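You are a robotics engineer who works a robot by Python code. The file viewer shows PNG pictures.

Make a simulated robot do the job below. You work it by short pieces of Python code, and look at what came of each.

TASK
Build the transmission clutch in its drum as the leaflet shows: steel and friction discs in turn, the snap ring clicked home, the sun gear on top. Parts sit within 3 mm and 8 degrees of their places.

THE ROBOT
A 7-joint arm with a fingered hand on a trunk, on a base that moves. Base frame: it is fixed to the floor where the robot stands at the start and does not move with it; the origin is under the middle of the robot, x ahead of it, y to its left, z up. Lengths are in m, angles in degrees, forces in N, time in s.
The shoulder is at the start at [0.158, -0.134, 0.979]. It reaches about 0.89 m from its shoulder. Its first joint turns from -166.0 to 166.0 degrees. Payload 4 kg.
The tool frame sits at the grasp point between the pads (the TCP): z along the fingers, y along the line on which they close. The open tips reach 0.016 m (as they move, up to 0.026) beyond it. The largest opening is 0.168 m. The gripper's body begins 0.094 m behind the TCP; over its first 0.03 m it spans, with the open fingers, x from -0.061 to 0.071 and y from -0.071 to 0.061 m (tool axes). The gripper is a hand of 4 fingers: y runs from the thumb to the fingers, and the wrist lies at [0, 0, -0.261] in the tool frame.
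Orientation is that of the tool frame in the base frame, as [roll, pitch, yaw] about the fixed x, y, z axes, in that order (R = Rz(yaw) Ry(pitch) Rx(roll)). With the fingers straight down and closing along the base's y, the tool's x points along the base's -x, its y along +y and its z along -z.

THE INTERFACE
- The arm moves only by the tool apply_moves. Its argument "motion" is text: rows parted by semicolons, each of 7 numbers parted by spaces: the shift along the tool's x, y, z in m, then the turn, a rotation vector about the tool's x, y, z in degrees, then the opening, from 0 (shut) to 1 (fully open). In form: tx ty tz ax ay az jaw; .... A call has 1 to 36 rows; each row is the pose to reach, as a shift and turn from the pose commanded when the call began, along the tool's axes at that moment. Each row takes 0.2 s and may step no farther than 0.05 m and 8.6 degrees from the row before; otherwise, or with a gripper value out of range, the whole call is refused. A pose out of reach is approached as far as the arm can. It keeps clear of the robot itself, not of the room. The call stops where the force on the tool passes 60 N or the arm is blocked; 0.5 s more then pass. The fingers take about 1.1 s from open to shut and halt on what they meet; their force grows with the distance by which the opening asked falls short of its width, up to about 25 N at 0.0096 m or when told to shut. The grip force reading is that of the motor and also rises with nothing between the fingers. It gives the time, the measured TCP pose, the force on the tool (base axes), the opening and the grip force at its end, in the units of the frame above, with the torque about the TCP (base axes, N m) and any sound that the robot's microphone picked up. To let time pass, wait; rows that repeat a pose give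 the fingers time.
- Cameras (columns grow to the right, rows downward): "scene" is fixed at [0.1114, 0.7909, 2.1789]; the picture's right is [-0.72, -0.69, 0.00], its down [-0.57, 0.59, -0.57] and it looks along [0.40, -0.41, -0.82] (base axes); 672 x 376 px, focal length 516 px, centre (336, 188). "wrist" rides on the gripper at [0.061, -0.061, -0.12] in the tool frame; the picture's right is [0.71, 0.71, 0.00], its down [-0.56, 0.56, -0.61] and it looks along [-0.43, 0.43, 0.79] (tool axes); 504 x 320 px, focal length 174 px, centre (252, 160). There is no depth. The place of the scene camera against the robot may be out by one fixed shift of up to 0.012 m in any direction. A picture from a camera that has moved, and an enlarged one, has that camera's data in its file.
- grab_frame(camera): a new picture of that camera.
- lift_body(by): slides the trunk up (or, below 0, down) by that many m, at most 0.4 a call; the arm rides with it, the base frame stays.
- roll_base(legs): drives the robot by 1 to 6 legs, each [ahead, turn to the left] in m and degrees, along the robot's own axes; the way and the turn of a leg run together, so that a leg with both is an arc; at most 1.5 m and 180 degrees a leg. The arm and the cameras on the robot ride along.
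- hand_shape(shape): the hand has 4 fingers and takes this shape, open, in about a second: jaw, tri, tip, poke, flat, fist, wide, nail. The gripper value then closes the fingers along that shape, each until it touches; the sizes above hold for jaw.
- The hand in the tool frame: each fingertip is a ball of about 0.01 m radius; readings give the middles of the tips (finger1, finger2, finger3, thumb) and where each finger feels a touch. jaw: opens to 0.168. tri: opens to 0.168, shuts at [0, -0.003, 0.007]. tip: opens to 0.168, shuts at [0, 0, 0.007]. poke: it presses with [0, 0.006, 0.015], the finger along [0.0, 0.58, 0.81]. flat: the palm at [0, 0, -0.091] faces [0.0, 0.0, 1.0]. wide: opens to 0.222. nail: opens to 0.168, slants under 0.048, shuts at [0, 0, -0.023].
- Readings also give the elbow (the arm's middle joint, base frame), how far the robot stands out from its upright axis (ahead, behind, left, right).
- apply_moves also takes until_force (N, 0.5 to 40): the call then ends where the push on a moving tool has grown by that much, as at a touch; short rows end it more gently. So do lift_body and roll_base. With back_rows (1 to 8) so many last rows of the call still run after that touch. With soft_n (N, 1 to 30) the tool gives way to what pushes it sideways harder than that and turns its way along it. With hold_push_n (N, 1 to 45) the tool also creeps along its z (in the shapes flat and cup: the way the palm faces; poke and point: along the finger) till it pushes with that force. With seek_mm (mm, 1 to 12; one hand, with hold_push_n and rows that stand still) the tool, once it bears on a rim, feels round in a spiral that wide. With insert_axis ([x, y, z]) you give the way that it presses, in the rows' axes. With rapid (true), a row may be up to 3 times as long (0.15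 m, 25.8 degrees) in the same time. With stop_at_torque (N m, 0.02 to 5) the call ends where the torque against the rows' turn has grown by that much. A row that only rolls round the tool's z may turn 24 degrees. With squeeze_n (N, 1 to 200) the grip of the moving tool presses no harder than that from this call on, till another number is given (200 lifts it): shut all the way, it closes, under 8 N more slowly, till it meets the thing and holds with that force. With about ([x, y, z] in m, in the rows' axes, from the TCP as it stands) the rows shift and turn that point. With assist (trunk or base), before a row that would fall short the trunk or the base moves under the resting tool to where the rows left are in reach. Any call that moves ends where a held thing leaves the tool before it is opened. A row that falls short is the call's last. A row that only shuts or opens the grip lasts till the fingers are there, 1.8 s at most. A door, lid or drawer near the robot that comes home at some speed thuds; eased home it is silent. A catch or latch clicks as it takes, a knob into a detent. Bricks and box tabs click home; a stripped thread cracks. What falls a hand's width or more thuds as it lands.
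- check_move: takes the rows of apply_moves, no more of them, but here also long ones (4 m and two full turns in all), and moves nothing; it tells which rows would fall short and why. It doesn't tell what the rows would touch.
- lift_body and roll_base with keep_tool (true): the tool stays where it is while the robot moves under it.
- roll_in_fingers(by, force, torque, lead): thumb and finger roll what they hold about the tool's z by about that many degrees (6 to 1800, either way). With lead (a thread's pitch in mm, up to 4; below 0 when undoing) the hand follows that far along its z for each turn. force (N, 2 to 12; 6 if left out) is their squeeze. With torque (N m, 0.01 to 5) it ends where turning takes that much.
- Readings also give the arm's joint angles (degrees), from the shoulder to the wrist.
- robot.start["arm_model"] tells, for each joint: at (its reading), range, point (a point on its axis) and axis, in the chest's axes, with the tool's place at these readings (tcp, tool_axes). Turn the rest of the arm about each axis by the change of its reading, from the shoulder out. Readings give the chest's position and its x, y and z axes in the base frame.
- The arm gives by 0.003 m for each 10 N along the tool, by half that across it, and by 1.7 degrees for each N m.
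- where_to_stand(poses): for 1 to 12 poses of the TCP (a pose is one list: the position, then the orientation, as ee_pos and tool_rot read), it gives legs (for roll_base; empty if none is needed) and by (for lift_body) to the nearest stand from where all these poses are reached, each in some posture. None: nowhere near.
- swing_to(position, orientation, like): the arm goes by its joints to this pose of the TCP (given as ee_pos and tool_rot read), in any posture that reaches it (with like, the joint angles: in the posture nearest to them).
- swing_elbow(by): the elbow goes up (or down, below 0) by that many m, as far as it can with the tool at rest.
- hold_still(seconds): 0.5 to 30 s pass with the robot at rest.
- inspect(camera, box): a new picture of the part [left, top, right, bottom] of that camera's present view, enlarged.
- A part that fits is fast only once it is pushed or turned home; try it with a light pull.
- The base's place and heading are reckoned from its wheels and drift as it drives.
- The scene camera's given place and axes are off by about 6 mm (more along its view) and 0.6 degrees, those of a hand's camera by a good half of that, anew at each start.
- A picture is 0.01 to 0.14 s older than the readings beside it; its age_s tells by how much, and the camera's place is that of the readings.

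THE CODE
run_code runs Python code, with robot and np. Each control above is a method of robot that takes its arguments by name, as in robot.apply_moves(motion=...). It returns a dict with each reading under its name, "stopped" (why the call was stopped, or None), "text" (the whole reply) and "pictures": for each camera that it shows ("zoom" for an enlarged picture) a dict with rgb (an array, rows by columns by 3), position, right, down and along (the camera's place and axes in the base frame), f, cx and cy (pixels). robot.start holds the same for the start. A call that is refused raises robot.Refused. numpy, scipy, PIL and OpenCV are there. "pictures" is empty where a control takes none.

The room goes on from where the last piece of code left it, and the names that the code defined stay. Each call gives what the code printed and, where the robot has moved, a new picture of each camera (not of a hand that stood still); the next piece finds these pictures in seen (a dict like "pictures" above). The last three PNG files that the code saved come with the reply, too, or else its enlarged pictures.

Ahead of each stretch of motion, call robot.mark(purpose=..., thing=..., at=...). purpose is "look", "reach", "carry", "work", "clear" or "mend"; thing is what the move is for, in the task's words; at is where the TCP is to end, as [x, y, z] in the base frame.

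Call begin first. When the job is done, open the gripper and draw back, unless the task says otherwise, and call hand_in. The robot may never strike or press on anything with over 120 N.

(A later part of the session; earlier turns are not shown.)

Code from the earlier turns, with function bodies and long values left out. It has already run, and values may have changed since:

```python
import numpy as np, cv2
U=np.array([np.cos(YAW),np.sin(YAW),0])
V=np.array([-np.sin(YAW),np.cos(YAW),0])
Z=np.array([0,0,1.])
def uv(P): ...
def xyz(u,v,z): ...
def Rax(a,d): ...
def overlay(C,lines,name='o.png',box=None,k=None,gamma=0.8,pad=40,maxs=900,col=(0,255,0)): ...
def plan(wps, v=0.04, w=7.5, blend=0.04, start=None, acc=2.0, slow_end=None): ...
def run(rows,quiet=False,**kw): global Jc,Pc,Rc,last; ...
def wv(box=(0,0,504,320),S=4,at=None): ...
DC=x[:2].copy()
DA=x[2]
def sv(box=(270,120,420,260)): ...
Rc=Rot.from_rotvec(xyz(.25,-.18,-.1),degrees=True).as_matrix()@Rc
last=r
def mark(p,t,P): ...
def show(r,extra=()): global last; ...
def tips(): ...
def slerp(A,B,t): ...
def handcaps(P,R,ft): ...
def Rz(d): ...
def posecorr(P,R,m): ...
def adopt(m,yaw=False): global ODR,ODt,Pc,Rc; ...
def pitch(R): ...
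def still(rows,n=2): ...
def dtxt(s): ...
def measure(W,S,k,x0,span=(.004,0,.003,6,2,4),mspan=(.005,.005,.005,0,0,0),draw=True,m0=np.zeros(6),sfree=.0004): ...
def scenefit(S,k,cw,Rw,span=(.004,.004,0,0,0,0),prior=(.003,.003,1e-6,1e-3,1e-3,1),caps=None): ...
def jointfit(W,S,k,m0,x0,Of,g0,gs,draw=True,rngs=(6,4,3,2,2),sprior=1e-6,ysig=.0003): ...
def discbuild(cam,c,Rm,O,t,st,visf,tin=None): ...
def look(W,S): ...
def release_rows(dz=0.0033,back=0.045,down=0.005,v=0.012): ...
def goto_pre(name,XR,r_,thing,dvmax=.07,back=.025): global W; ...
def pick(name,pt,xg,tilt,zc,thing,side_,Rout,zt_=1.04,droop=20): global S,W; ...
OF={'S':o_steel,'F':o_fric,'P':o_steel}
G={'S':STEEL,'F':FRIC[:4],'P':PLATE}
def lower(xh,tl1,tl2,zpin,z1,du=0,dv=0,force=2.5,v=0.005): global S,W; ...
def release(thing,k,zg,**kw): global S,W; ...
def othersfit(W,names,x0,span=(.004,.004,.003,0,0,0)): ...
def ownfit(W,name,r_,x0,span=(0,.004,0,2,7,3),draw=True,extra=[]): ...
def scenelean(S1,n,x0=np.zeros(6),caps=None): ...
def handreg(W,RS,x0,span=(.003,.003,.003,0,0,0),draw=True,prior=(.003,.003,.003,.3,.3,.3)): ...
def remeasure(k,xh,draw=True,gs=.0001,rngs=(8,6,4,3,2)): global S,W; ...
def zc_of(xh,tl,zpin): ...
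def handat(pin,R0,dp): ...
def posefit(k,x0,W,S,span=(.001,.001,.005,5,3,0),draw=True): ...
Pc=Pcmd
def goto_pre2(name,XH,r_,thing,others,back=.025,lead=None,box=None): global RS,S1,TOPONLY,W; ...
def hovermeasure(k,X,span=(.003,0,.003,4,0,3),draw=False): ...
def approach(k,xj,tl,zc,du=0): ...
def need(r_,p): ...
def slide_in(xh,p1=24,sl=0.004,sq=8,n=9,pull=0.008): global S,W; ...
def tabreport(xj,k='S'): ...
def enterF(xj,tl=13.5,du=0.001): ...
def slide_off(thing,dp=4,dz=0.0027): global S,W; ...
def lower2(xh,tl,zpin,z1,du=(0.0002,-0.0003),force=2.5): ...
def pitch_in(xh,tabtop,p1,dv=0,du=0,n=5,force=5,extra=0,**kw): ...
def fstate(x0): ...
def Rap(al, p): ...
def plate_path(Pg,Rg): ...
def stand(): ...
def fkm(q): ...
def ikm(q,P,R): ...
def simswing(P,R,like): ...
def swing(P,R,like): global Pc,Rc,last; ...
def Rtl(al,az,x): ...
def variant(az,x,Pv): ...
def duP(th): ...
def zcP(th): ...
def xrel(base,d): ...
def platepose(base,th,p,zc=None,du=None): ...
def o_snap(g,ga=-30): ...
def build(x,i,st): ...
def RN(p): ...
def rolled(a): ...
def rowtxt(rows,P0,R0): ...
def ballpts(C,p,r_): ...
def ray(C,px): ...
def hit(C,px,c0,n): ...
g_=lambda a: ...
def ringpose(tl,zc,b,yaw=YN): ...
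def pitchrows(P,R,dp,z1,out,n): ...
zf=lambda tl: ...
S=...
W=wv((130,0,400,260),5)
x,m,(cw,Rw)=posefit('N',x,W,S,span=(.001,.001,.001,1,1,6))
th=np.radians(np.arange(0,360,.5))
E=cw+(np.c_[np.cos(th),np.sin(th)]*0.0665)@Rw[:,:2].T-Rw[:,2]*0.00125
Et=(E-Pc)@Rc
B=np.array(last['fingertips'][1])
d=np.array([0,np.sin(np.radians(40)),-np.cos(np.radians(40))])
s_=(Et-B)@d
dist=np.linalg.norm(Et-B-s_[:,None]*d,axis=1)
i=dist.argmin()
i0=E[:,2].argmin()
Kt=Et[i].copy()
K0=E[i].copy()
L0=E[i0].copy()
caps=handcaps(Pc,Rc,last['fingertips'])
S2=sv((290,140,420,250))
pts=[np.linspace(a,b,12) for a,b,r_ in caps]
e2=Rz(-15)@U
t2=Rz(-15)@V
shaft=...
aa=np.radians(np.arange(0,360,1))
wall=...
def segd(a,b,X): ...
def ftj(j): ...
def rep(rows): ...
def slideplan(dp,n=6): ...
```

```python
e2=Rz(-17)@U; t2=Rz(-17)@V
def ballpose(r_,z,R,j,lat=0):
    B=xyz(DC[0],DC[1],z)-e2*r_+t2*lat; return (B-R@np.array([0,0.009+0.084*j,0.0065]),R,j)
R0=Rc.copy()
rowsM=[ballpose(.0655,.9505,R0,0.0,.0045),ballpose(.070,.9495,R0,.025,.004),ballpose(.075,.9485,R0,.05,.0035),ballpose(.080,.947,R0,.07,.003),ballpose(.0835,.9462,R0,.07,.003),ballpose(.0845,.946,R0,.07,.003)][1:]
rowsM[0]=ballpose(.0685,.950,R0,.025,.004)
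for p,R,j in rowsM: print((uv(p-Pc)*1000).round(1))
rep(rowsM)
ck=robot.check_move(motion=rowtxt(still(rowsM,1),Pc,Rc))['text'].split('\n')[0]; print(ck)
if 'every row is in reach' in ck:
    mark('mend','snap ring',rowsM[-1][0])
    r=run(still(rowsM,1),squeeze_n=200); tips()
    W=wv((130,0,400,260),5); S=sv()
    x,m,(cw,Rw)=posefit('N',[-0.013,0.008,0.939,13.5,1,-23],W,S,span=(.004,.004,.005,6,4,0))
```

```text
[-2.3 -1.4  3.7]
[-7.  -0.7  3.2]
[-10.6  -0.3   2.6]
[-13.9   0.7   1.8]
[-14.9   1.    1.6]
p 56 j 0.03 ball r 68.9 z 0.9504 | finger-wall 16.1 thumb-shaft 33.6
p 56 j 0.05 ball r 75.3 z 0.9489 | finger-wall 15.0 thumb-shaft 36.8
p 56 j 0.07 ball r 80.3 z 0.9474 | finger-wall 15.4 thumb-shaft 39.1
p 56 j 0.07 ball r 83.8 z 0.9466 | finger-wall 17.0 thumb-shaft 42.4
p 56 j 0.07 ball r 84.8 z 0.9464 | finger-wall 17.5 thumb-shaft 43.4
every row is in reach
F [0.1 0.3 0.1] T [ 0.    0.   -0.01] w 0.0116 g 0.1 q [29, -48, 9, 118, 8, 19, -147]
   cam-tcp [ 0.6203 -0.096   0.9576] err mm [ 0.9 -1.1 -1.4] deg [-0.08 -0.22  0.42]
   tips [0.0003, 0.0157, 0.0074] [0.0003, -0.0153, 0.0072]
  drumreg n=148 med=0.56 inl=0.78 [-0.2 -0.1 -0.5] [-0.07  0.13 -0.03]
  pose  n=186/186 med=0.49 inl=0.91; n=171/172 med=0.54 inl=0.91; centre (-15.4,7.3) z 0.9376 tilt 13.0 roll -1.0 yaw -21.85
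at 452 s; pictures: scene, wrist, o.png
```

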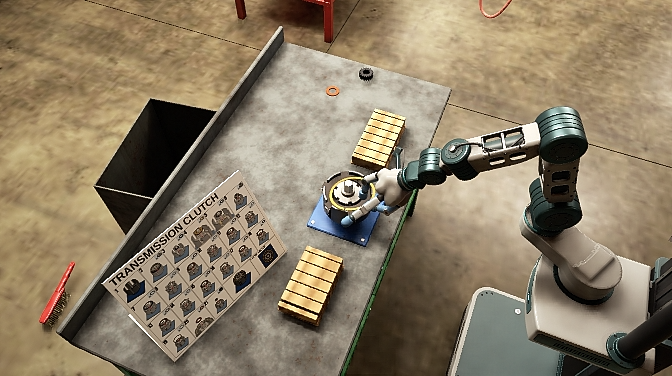

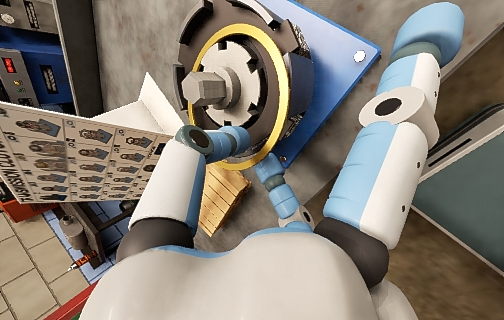

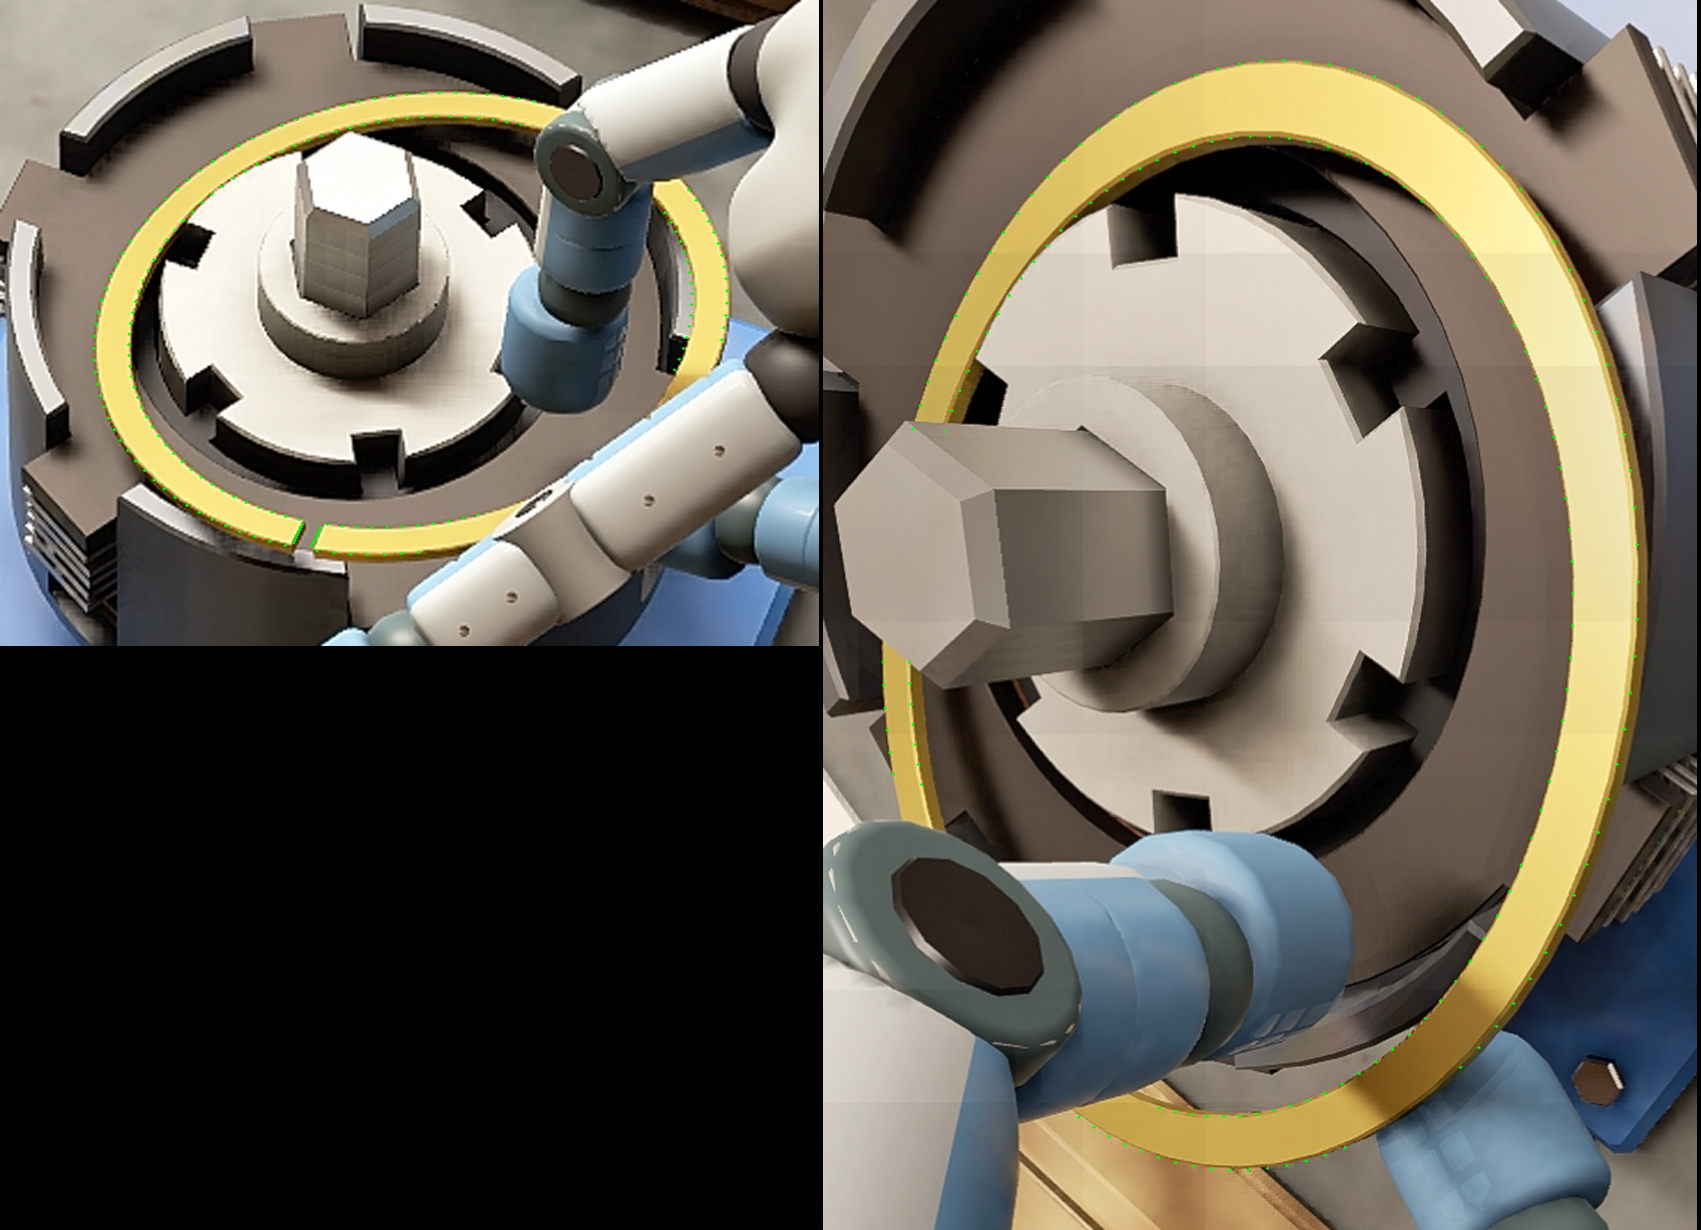

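```python
def ringstate():
    global E,K0,Kt,L0,Bw
    P,R=posecorr(Pc,Rc,m)
    E=cw+(np.c_[np.cos(th),np.sin(th)]*0.0665)@Rw[:,:2].T-Rw[:,2]*0.00125
    Bw=P+R@np.array(last['fingertips'][1]); dd=np.linalg.norm(E-Bw,axis=1); i=dd.argmin(); K0=E[i].copy(); Kt=(K0-P)@R; L0=E[E[:,2].argmin()].copy()
    v=uv(K0-Bw); print('ball',uv(Bw)-np.r_[DC,0],'K',uv(K0)-np.r_[DC,0],'d %.1f phi %.0f az %.0f'%(dd[i]*1000,np.degrees(np.arccos(v[2]/dd[i])),np.degrees(np.arctan2(v[1],v[0]))),'low',uv(L0)-np.r_[DC,0])
ringstate(); print(G.get('P'))
```

```text
ball [-0.0803  0.0275  0.9443] K [-0.0776  0.0265  0.9513] d 7.6 phi 23 az -19 low [ 0.0427 -0.0208  0.9214]
[np.float64(0.06628364881221593), np.float64(0.0473761991074015), np.float64(0.010877046935019384), np.float64(0.0782965793591679)]
at 452 s; pictures: none, as the robot has not moved
```

```python
adopt(m); ringstate_m=m.copy(); m=np.zeros(6)
e2=Rz(-19)@U; t2=Rz(-19)@V; R0=Rc.copy()
Bt=np.array(last['fingertips'][1])
def fromK(K,phi,R,j=0.07): B=K-0.0076*(e2*np.sin(np.radians(phi))+Z*np.cos(np.radians(phi))); return (B-R@Bt,R,j)
K1=xyz(DC[0]-0.0597,DC[1]+0.0182,0.952); Ka=K0+Z*0.0003
rowsP=[fromK(Ka,30,R0),fromK(Ka,37,R0),fromK(Ka,37,R0)]
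for t in np.linspace(0,1,7)[1:]: rowsP.append(fromK(Ka+(K1-Ka)*t,37+10*t,Rax(t2,10*t)@R0))
rep(rowsP)
ck=robot.check_move(motion=rowtxt(still(rowsP,1),Pc,Rc))['text'].split('\n')[0]; print(ck)
if 'every row is in reach' in ck:
    mark('mend','snap ring',rowsP[-1][0])
    r=run(still(rowsP,1),until_force=5); tips()
    W=wv((130,0,400,260),5); S=sv()
    x,m,(cw,Rw)=posefit('N',[0.001,0,0.938,12,1,-22],W,S,span=(.005,.005,.006,7,4,0)); ringstate()
```

```text
p 56 j 0.07 ball r 85.8 z 0.9466 | finger-wall 18.4 thumb-shaft 44.4
p 56 j 0.07 ball r 86.6 z 0.9472 | finger-wall 19.3 thumb-shaft 45.2
p 56 j 0.07 ball r 86.6 z 0.9472 | finger-wall 19.3 thumb-shaft 45.2
p 57 j 0.07 ball r 83.5 z 0.9474 | finger-wall 17.3 thumb-shaft 41.3
p 59 j 0.07 ball r 80.3 z 0.9476 | finger-wall 15.6 thumb-shaft 37.3
p 60 j 0.07 ball r 77.2 z 0.9478 | finger-wall 14.5 thumb-shaft 33.4
p 62 j 0.07 ball r 74.0 z 0.9480 | finger-wall 13.9 thumb-shaft 29.5
p 63 j 0.07 ball r 70.9 z 0.9482 | finger-wall 14.1 thumb-shaft 25.6
p 65 j 0.07 ball r 67.7 z 0.9484 | finger-wall 14.3 thumb-shaft 21.7
every row is in reach
F [-2.7  1.2 -1. ] T [0.03 0.07 0.01] w 0.012 g 0.0 q [29, -42, 14, 107, 0, 32, -147] STOP stopped in row 10: the force on the tool changed by as much as was asked; t | touch: [None, [0.0049, 0.0188, 0.0174], None, None]
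   cam-tcp [ 0.6292 -0.0993  0.9583] err mm [-7.6  4.  -0.8] deg [-0.43 -1.67  0.53]
   tips [0.0001, 0.0178, 0.008] [0.0003, -0.0153, 0.0072]
  drumreg n=148 med=0.63 inl=0.76 [ 0.7 -0.9  0.9] [-0.03  0.26 -0.63]
  pose  n=114/161 med=0.90 inl=0.57; n=78/180 med=0.62 inl=0.64; centre (1.6,-1.3) z 0.9323 tilt 7.7 roll 1.8 yaw -21.51
ball [-0.0729  0.0241  0.9454] K [-0.0609  0.02    0.94  ] d 13.7 phi 113 az -19 low [ 0.0667 -0.0101  0.922 ]
at 454 s; pictures: scene, wrist, o.png
```

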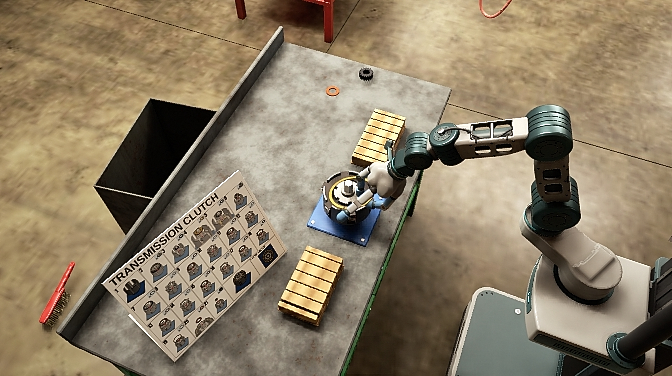

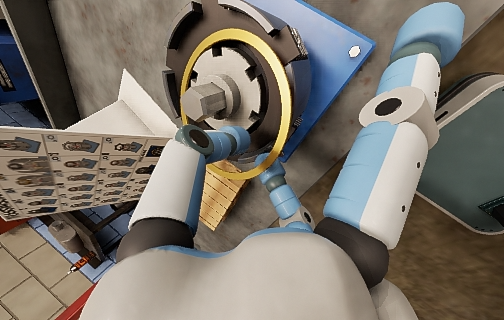

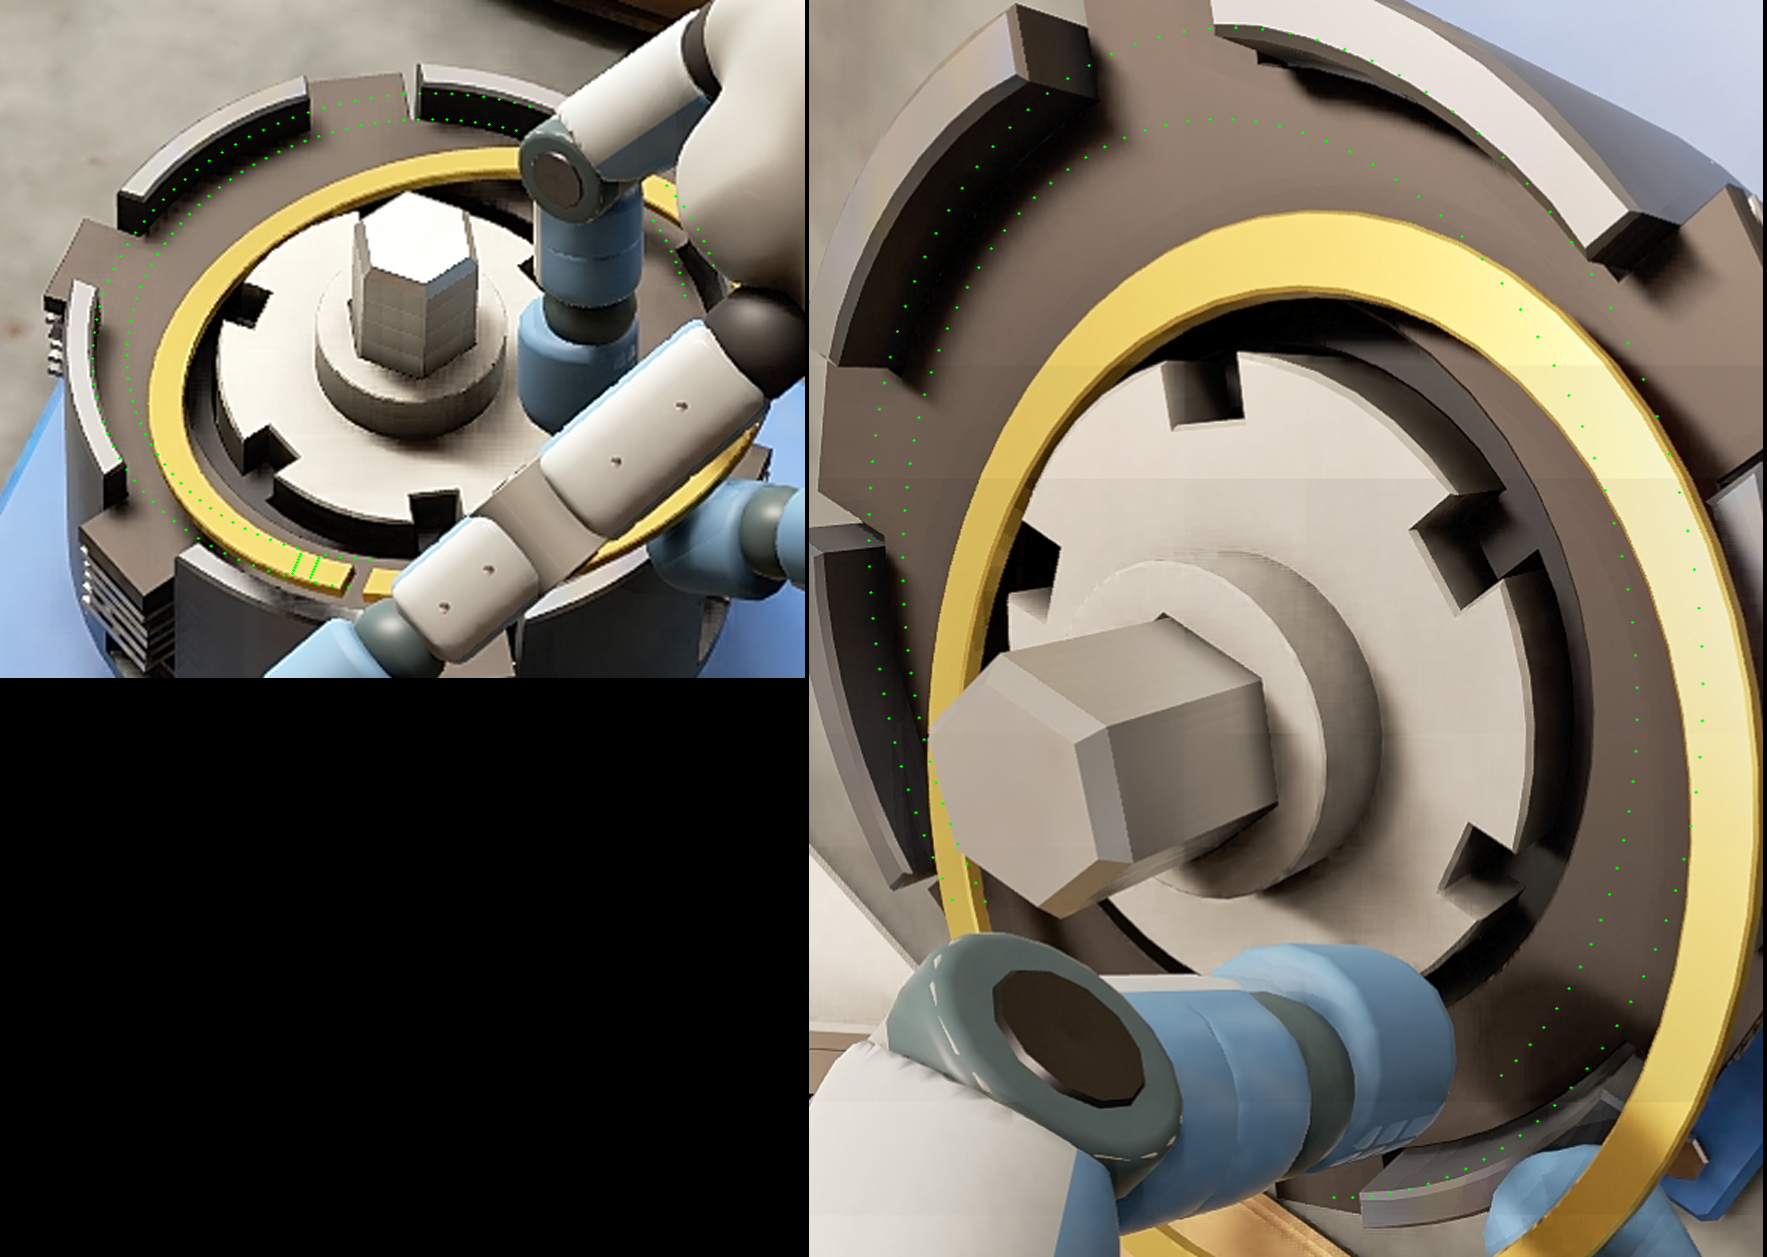

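```python
x,m,(cw,Rw)=posefit('N',[-0.012,0.006,0.940,15,1,-22],W,S,span=(.005,.005,.005,5,4,0),draw=False)
x,m,(cw,Rw)=posefit('N',x,W,S,span=(.001,.001,.001,1,1,6)); ringstate(); print(last['fingertips'],last['touch'])
```

```text
drumreg n=143 med=0.64 inl=0.75 [ 0.7 -0.9  0.9] [-0.03  0.26 -0.63]
  pose  n=144/144 med=0.57 inl=0.85; n=183/183 med=0.43 inl=0.92; centre (-13.7,7.1) z 0.9400 tilt 15.0 roll -1.3 yaw -22.42
  drumreg n=143 med=0.64 inl=0.75 [ 0.7 -0.9  0.9] [-0.03  0.26 -0.63]
  pose  n=143/144 med=0.56 inl=0.86; n=183/183 med=0.42 inl=0.91; centre (-13.7,7.1) z 0.9400 tilt 15.0 roll -1.3 yaw -22.43
ball [-0.0729  0.0241  0.9454] K [-0.076   0.0244  0.9558] d 10.9 phi 16 az 175 low [ 0.0433 -0.0218  0.9215]
[[0.1248, 0.0, -0.0125], [0.0001, 0.0178, 0.008], [-0.1235, -0.0005, -0.0115], [0.0003, -0.0153, 0.0072]] [None, [0.0049, 0.0188, 0.0174], None, None]
at 454 s; pictures: o.png
```

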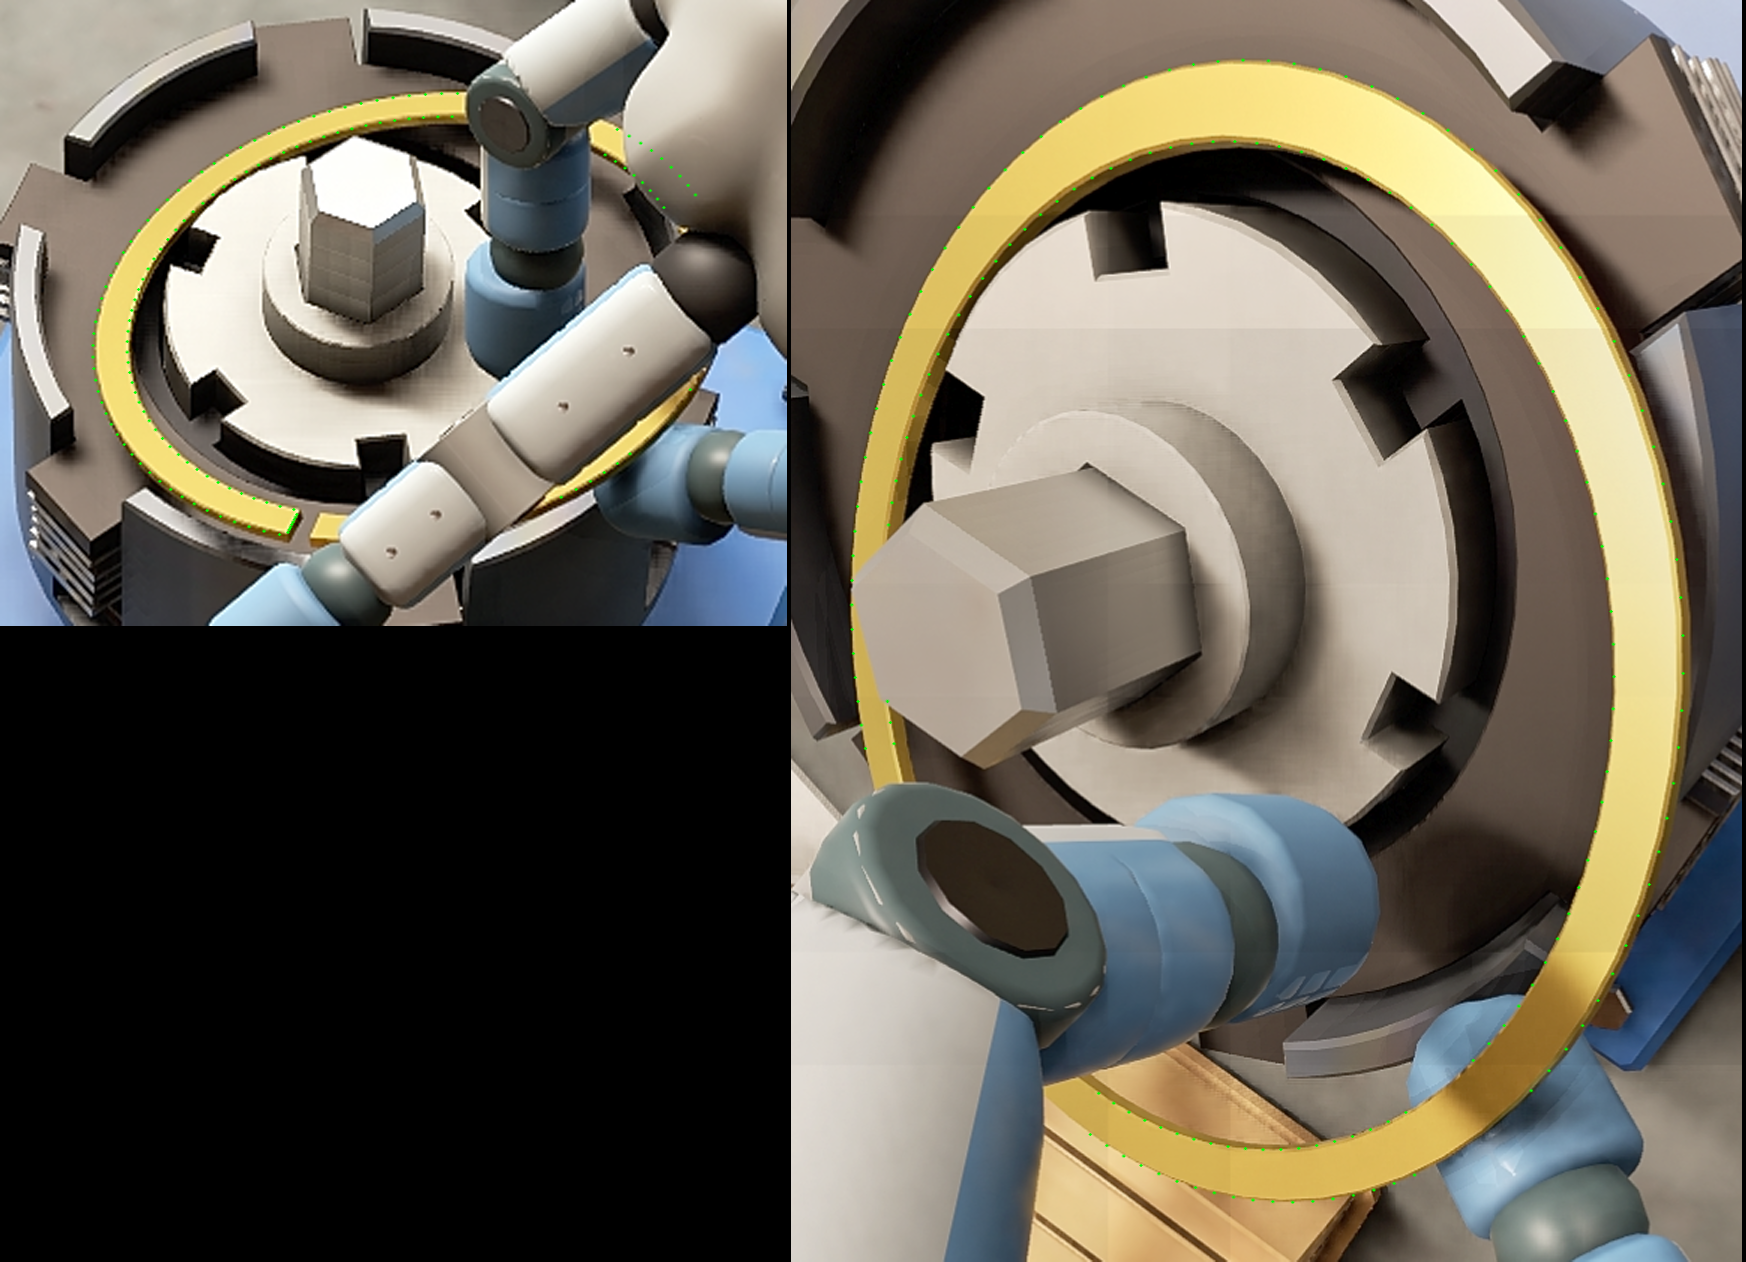

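```python
adopt(m); m=np.zeros(6)
Bt=np.array([0.0003,0.0155,0.0073]); B0=Pc+Rc@np.array(last['fingertips'][1]); R0=Rc.copy()
R1=Rap(-17-DA,16.5); print(uv(R1[:,2]))
B1=xyz(DC[0]-0.0742,DC[1]+0.0255,0.9475)
rowsQ=[]
for t in [0.03,0.12,0.25,0.39,0.53,0.67,0.81,0.93,1]:
    R=slerp(R0,R1,t); B=B0+(B1-B0)*min(1,0.6+2*t); rowsQ.append((B-R@Bt,R,0.07))
rep(rowsQ)
ck=robot.check_move(motion=rowtxt(still(rowsQ,2),Pc,Rc))['text'].split('\n')[0]; print(ck)
if 'every row is in reach' in ck:
    mark('mend','snap ring',rowsQ[-1][0])
    r=run(still(rowsQ,2)); tips()
    W=wv((100,0,400,240),5); S=sv()
    x,m,(cw,Rw)=posefit('N',[-0.014,0.007,0.941,16,1,-22],W,S,span=(.004,.004,.005,6,4,0)); ringstate()
```

```text
[ 0.9169 -0.2803 -0.284 ]
p 62 j 0.07 ball r 77.9 z 0.9482 | finger-wall 15.2 thumb-shaft 32.9
p 59 j 0.07 ball r 78.3 z 0.9486 | finger-wall 15.6 thumb-shaft 36.0
p 53 j 0.07 ball r 78.7 z 0.9489 | finger-wall 16.0 thumb-shaft 39.7
p 46 j 0.07 ball r 78.9 z 0.9489 | finger-wall 15.9 thumb-shaft 42.4
p 40 j 0.07 ball r 79.1 z 0.9488 | finger-wall 15.8 thumb-shaft 45.5
p 33 j 0.07 ball r 79.2 z 0.9487 | finger-wall 15.7 thumb-shaft 48.9
p 26 j 0.07 ball r 79.4 z 0.9486 | finger-wall 15.5 thumb-shaft 52.5
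p 20 j 0.07 ball r 79.5 z 0.9485 | finger-wall 15.4 thumb-shaft 55.8
p 17 j 0.07 ball r 79.5 z 0.9485 | finger-wall 15.3 thumb-shaft 57.7
every row is in reach
F [ 0.2 -0.1  0. ] T [-0.   -0.03  0.02] w 0.0116 g 0.0 q [18, -72, 34, 137, 70, -16, -104]
   cam-tcp [ 0.6172 -0.0908  0.9658] err mm [ 2.6 -0.3  1.3] deg [ 0.05 -0.49  0.54]
   tips [0.0003, 0.0156, 0.0068] [0.0003, -0.0153, 0.0072]
  drumreg n=109 med=0.43 inl=0.89 [ 0.6  0.8 -0.5] [ 0.22 -0.15  0.13]
  pose  n=220/220 med=0.49 inl=0.95; n=170/172 med=0.58 inl=0.74; centre (-14.9,7.5) z 0.9407 tilt 15.3 roll -1.2 yaw -22.66
ball [-0.074   0.0265  0.947 ] K [-0.0765  0.0266  0.9569] d 10.2 phi 14 az 177 low [ 0.0421 -0.0211  0.9219]
at 457 s; pictures: scene, wrist, o.png
```

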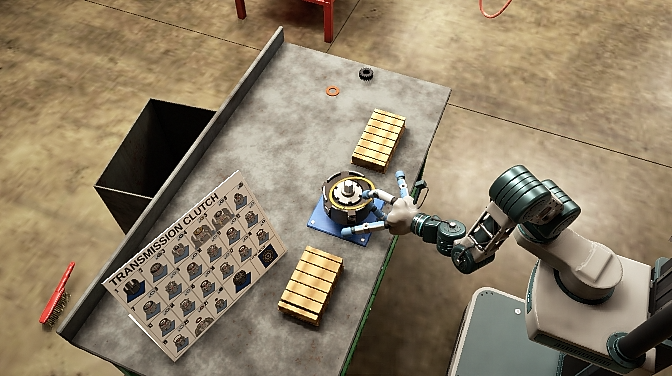

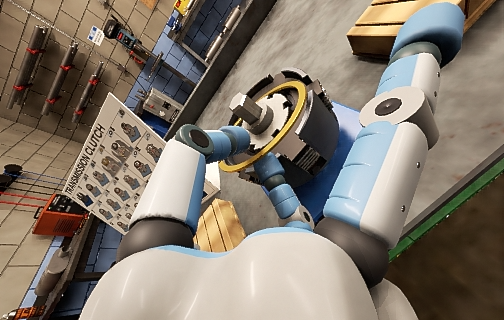

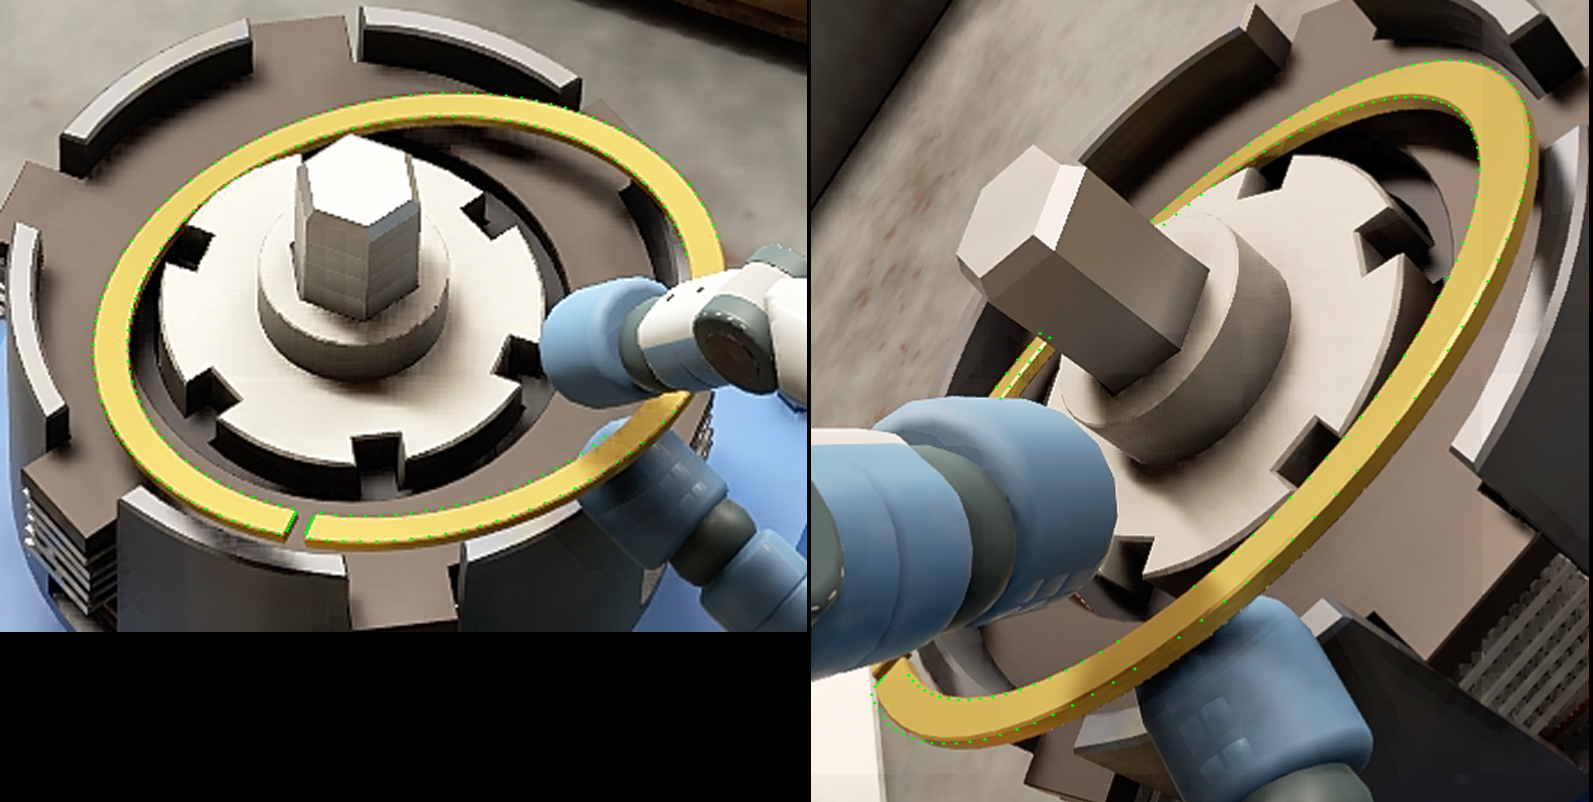

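```python
P,R=posecorr(Pc,Rc,m); ct=(cw-P)@R; nt=Rw[:,2]@R; print('centre tool',ct,'n',nt)
for rr in (0.0592,0.0665):
    Et=(cw+(np.c_[np.cos(th),np.sin(th)]*rr)@Rw[:,:2].T-P)@R; k_=np.where(Et[:,2]<0.03,np.abs(Et[:,0]),1).argmin(); print(rr,Et[k_])
```

```text
centre tool [0.0014 0.0041 0.0681] n [ 0.0413 -0.9989 -0.0219]
0.0592 [-0.0001  0.0053  0.009 ]
0.0665 [-0.0003  0.0055  0.0017]
at 457 s; pictures: none, as the robot has not moved
```

```python
adopt(m); m=np.zeros(6)
mark('mend','snap ring',Pc)
r=run([(Pc,Rc,0.035),(Pc,Rc,0.0)],squeeze_n=200,quiet=True); show(r); tips()
tc=r.get('touch')
if tc and tc[1] and tc[3] and 0.003<tc[1][2]<0.008 and 0.003<tc[3][2]<0.008:
    Pa=Pc+Z*0.0055; Pb=Pa+xyz(0.0155,-0.008,0)
    rows=plan([(Pa,Rc,0),(Pb,Rc,0)],v=0.007,blend=0.002,acc=1,slow_end=1)
    ck=robot.check_move(motion=rowtxt(still(rows,2),Pc,Rc))['text'].split('\n')[0]; print(ck)
    if 'every row is in reach' in ck:
        mark('carry','snap ring',Pb); r=run(still(rows,2),until_force=4); tips()
W=wv((100,0,400,240),5); S=sv()
m,xh,s=measure(W,S,'N',np.r_[0.0014,0,0.0611,2,1,-5],span=(.003,0,.003,3,3,4),draw=False,sfree=.002)
xj,s=jointfit(W,S,'N',m,xh[:6],OF['N'],G['N'],[.0001]*3,sprior=.001,ysig=.002,draw=True)
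```

```text
F [ 0.9 -0.4 -0. ] T [ 0.04  0.02 -0.02] w 0.0107 g 24.9 q [18, -72, 34, 137, 70, -16, -104] | touch: [None, [-0.0003, 0.0015, 0.0029], None, [-0.0006, -0.0014, 0.0026]]
   tips [-0.0001, 0.0076, 0.0033] [0.0002, -0.0078, 0.003]
  drumreg n=169 med=0.51 inl=0.90 [ 0.4 -0.3 -0.4] [-0.07 -0.01 -0.21]
  scene only  n=222/222 med=0.30 inl=0.98; [ 1.4 -0.1 59.8] [ 1.34  0.84 -4.85]
  both  n=128/130 med=0.48 inl=0.91; n=222/222 med=0.29 inl=0.98; [ 1.6 -0.1 60.9] [ 1.29  0.83 -4.88] scene shift [-0.9  0.3]
   centre (-14.2,6.5) z 0.9432 tilt 17.7 roll 0.5 yaw -22.40
  joint  n=127/130 med=0.55 inl=0.92; n=222/222 med=0.25 inl=0.98; n=170/183 med=0.47 inl=0.86; n=255/260 med=0.46 inl=0.86;
   m [ 0.4 -0.2 -0.4] [-0.09 -0.03 -0.3 ] held [ 1.6 -0.4 60. ] [ 1.34  0.78 -4.77] rest [-0.24  0.35  2.5  -0.   66.44 59.22  2.03]
    centre (-15.0,6.8) z 0.9437 tilt 17.7 roll 0.5 yaw -22.38
at 459 s; pictures: scene, wrist, o.png
```

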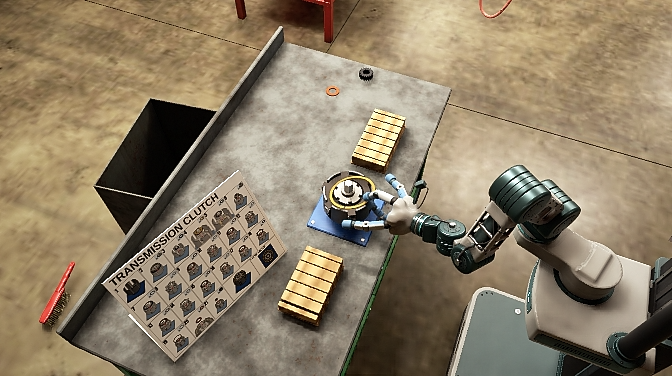

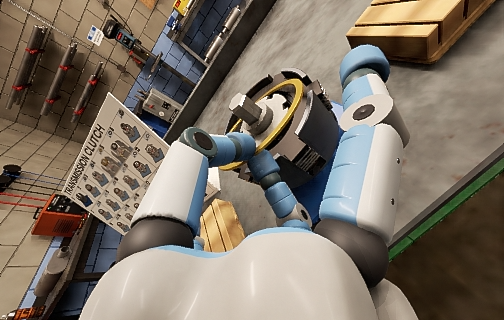

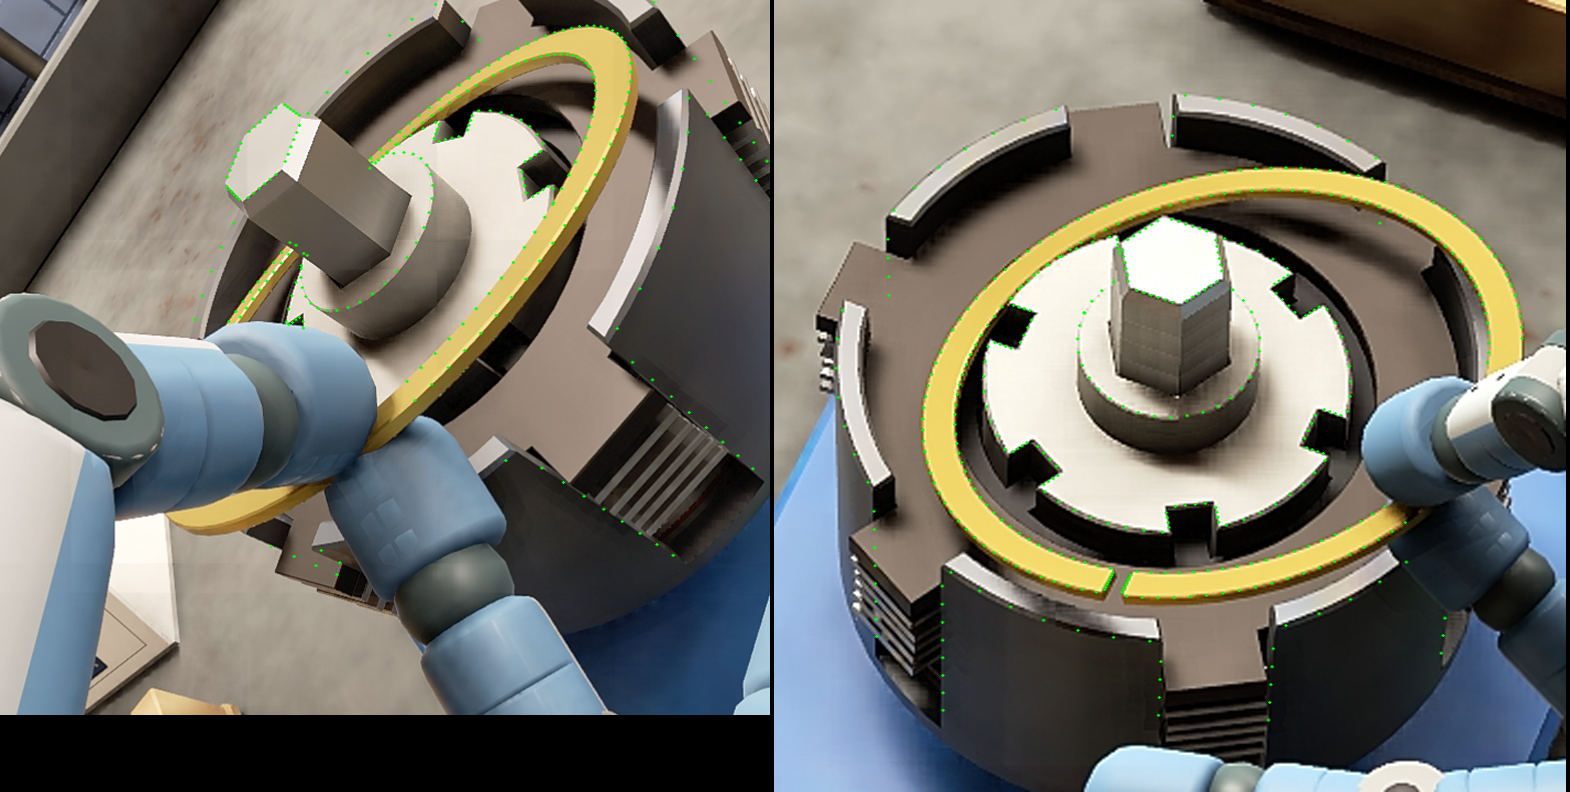

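```python
adopt(xj[:6]); xhN=xj[6:12].copy(); YN=-22.4; eF=Rz(DA+YN)@U; tN=Rz(DA+YN)@V
Pa=Pc+Z*0.0045+eF*0.001
Pb,Rb=ringpose(17.7,zf(17.7)+0.0035,0.0005,YN); Pe,Re=ringpose(17.7,zf(17.7)+0.001,0.0025,YN)
rows=plan([(Pa,Rc,0),(Pb,Rb,0),(Pe,Re,0)],v=0.006,blend=0.002,acc=1,slow_end=1.5)
ck=robot.check_move(motion=rowtxt(still(rows,2),Pc,Rc))['text'].split('\n')[0]; print(ck,len(rows))
if 'every row is in reach' in ck:
    mark('carry','snap ring',Pe); r=run(still(rows,2),until_force=4); tips()
    W=wv((100,0,400,240),5); S=sv()
    m,xh,s=measure(W,S,'N',xhN,span=(.004,0,.002,3,3,3),draw=False,sfree=.002)
    xj,s=jointfit(W,S,'N',m,xh[:6],OF['N'],G['N'],[.0001]*3,sprior=.001,ysig=.002,draw=True)
```

```text
every row is in reach 5
F [-0.2  0.4 -0.4] T [0.02 0.03 0.01] w 0.0107 g 25.1 q [21, -75, 34, 135, 70, -15, -107] STOP stopped in row 3: the force on the tool changed by as much as was asked; th | touch: [None, [0.0, 0.002, 0.0031], None, [0.0003, -0.002, 0.004]]
   cam-tcp [ 0.6198 -0.0915  0.9693] err mm [-13.    6.3   5. ] deg [-0.63 -0.03  0.81]
   tips [-0.0001, 0.0076, 0.0033] [0.0, -0.0086, 0.0027]
  drumreg n=166 med=0.57 inl=0.82 [-1.2  0.5 -0.8] [ 0.02  0.24 -0.77]
  scene only  n=221/221 med=0.20 inl=0.99; [ 1.8 -0.5 58.8] [ 4.76  0.66 -4.96]
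  both  n=126/127 med=0.56 inl=0.90; n=221/221 med=0.19 inl=0.99; [ 1.9 -0.5 59.6] [ 4.7   0.65 -5.  ] scene shift [-0.8  0.3]
   centre (-13.4,5.8) z 0.9457 tilt 21.0 roll 1.1 yaw -22.48
  joint  n=129/131 med=0.58 inl=0.88; n=221/221 med=0.19 inl=0.99; n=178/190 med=0.52 inl=0.81; n=258/263 med=0.46 inl=0.88;
   m [-1.3  0.6 -0.6] [ 0.03  0.27 -0.79] held [ 1.9 -0.7 59.2] [ 4.72  0.65 -4.93] rest [-0.26  0.33  2.5  -0.   66.46 59.21  2.02]
    centre (-14.0,6.0) z 0.9461 tilt 21.1 roll 1.1 yaw -22.43
at 460 s; pictures: scene, wrist, o.png
```

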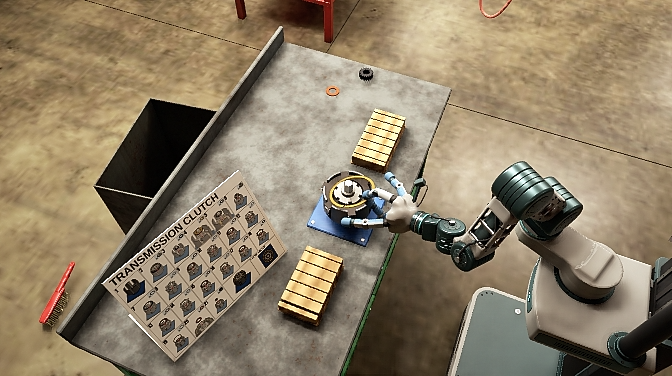

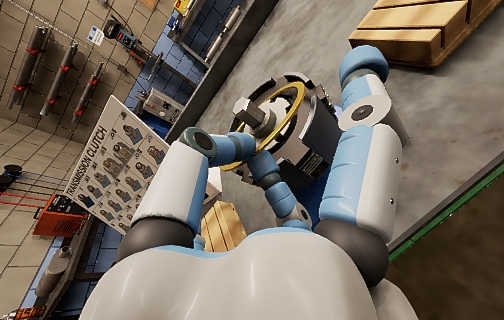

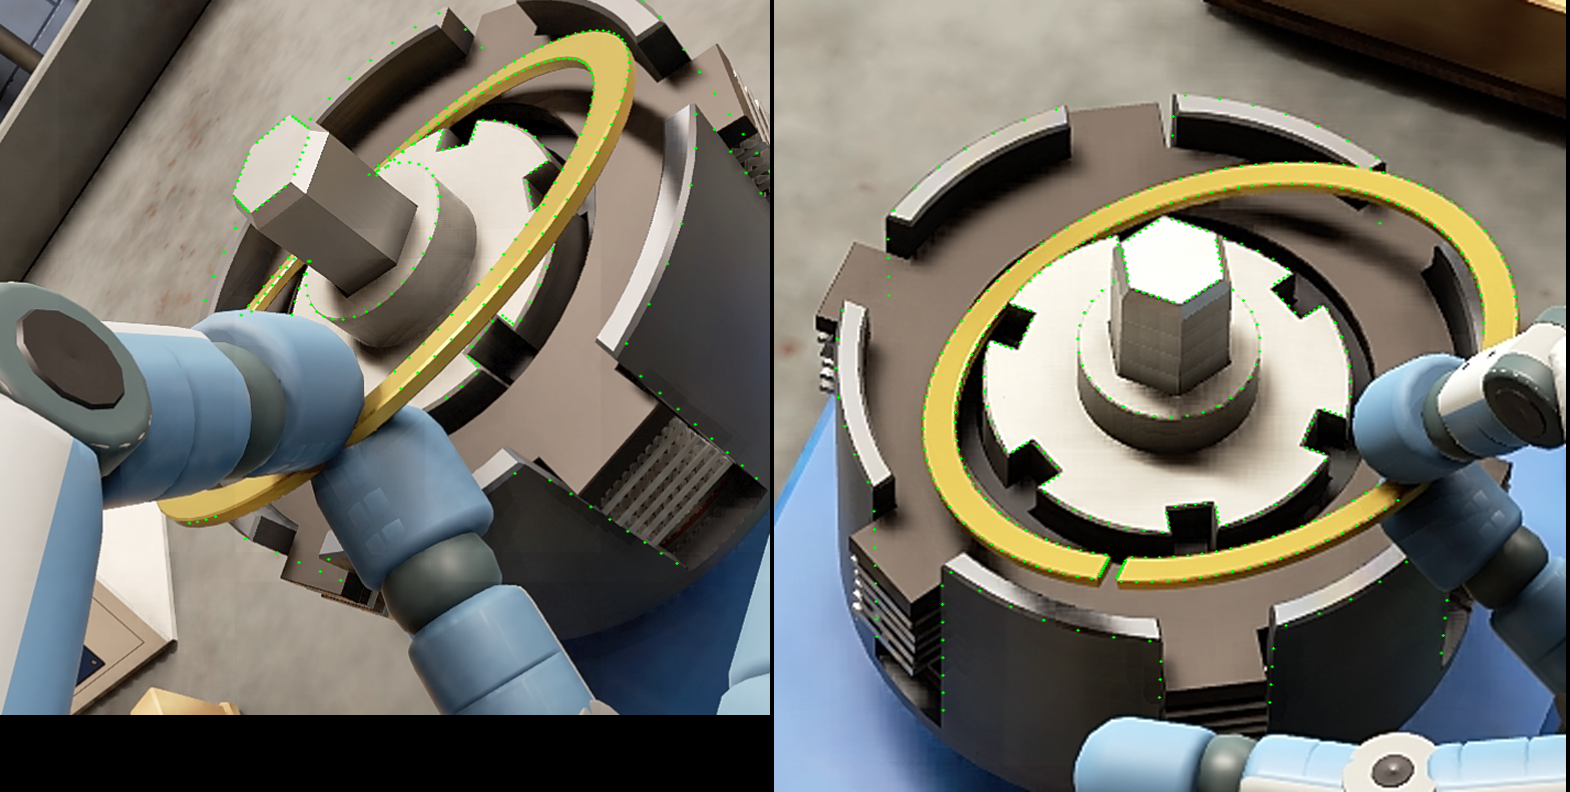

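```python
adopt(xj[:6]); xhN=xj[6:12].copy()
pin=Pc+Rc[:,2]*0.003; rows=[]
for t in (0.25,0.6,1):
    R=Rax(tN,-7*t)@Rc; rows.append((pin+Z*0.001*t+eF*0.0025*t-R[:,2]*0.003,R,0))
ck=robot.check_move(motion=rowtxt(still(rows,2),Pc,Rc))['text'].split('\n')[0]; print(ck,len(rows))
if 'every row is in reach' in ck:
    mark('mend','snap ring',rows[-1][0]); r=run(still(rows,2),until_force=4); tips()
    W=wv((100,0,400,240),5); S=sv()
    m,xh,s=measure(W,S,'N',xhN+[0,0,0,2,0,0],span=(.004,0,.002,6,3,3),draw=False,sfree=.002)
    xj,s=jointfit(W,S,'N',m,xh[:6],OF['N'],G['N'],[.0001]*3,sprior=.001,ysig=.002,draw=True)
```

```text
every row is in reach 3
F [-3.8  1.   1.6] T [-0.01 -0.02  0.  ] w 0.0108 g 25.0 q [22, -78, 44, 133, 80, -17, -96] | touch: [None, [-0.0003, 0.0008, 0.0021], None, [-0.0006, -0.0032, 0.0018]]
   cam-tcp [ 0.6198 -0.0919  0.9701] err mm [-0.9 -0.1  0.8] deg [ 0.21 -0.47  0.85]
   tips [-0.0001, 0.0076, 0.0033] [0.0, -0.0086, 0.0027]
  drumreg n=153 med=0.64 inl=0.82 [-0.5  0.5  0.5] [ 0.34 -0.26  0.05]
  scene only  n=226/226 med=0.23 inl=0.98; [ 1.6 -0.5 57.6] [12.84  0.19 -5.06]
  both  n=125/126 med=0.58 inl=0.89; n=226/226 med=0.24 inl=0.98; [ 2.   0.  59.4] [12.7   0.26 -5.07] scene shift [-1.3  0.1]
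   centre (-12.4,5.5) z 0.9464 tilt 21.9 roll 1.8 yaw -22.38
  joint  n=127/128 med=0.66 inl=0.86; n=226/226 med=0.23 inl=0.98; n=163/171 med=0.65 inl=0.76; n=255/260 med=0.45 inl=0.87;
   m [-0.8  0.5  0.6] [ 0.27 -0.23  0.08] held [ 2.  -0.3 58.4] [12.77  0.32 -5.04] rest [-0.25  0.31  2.5  -0.   66.48 59.19  2.01]
    centre (-13.5,5.8) z 0.9472 tilt 21.9 roll 1.8 yaw -22.34
at 461 s; pictures: scene, wrist, o.png
```

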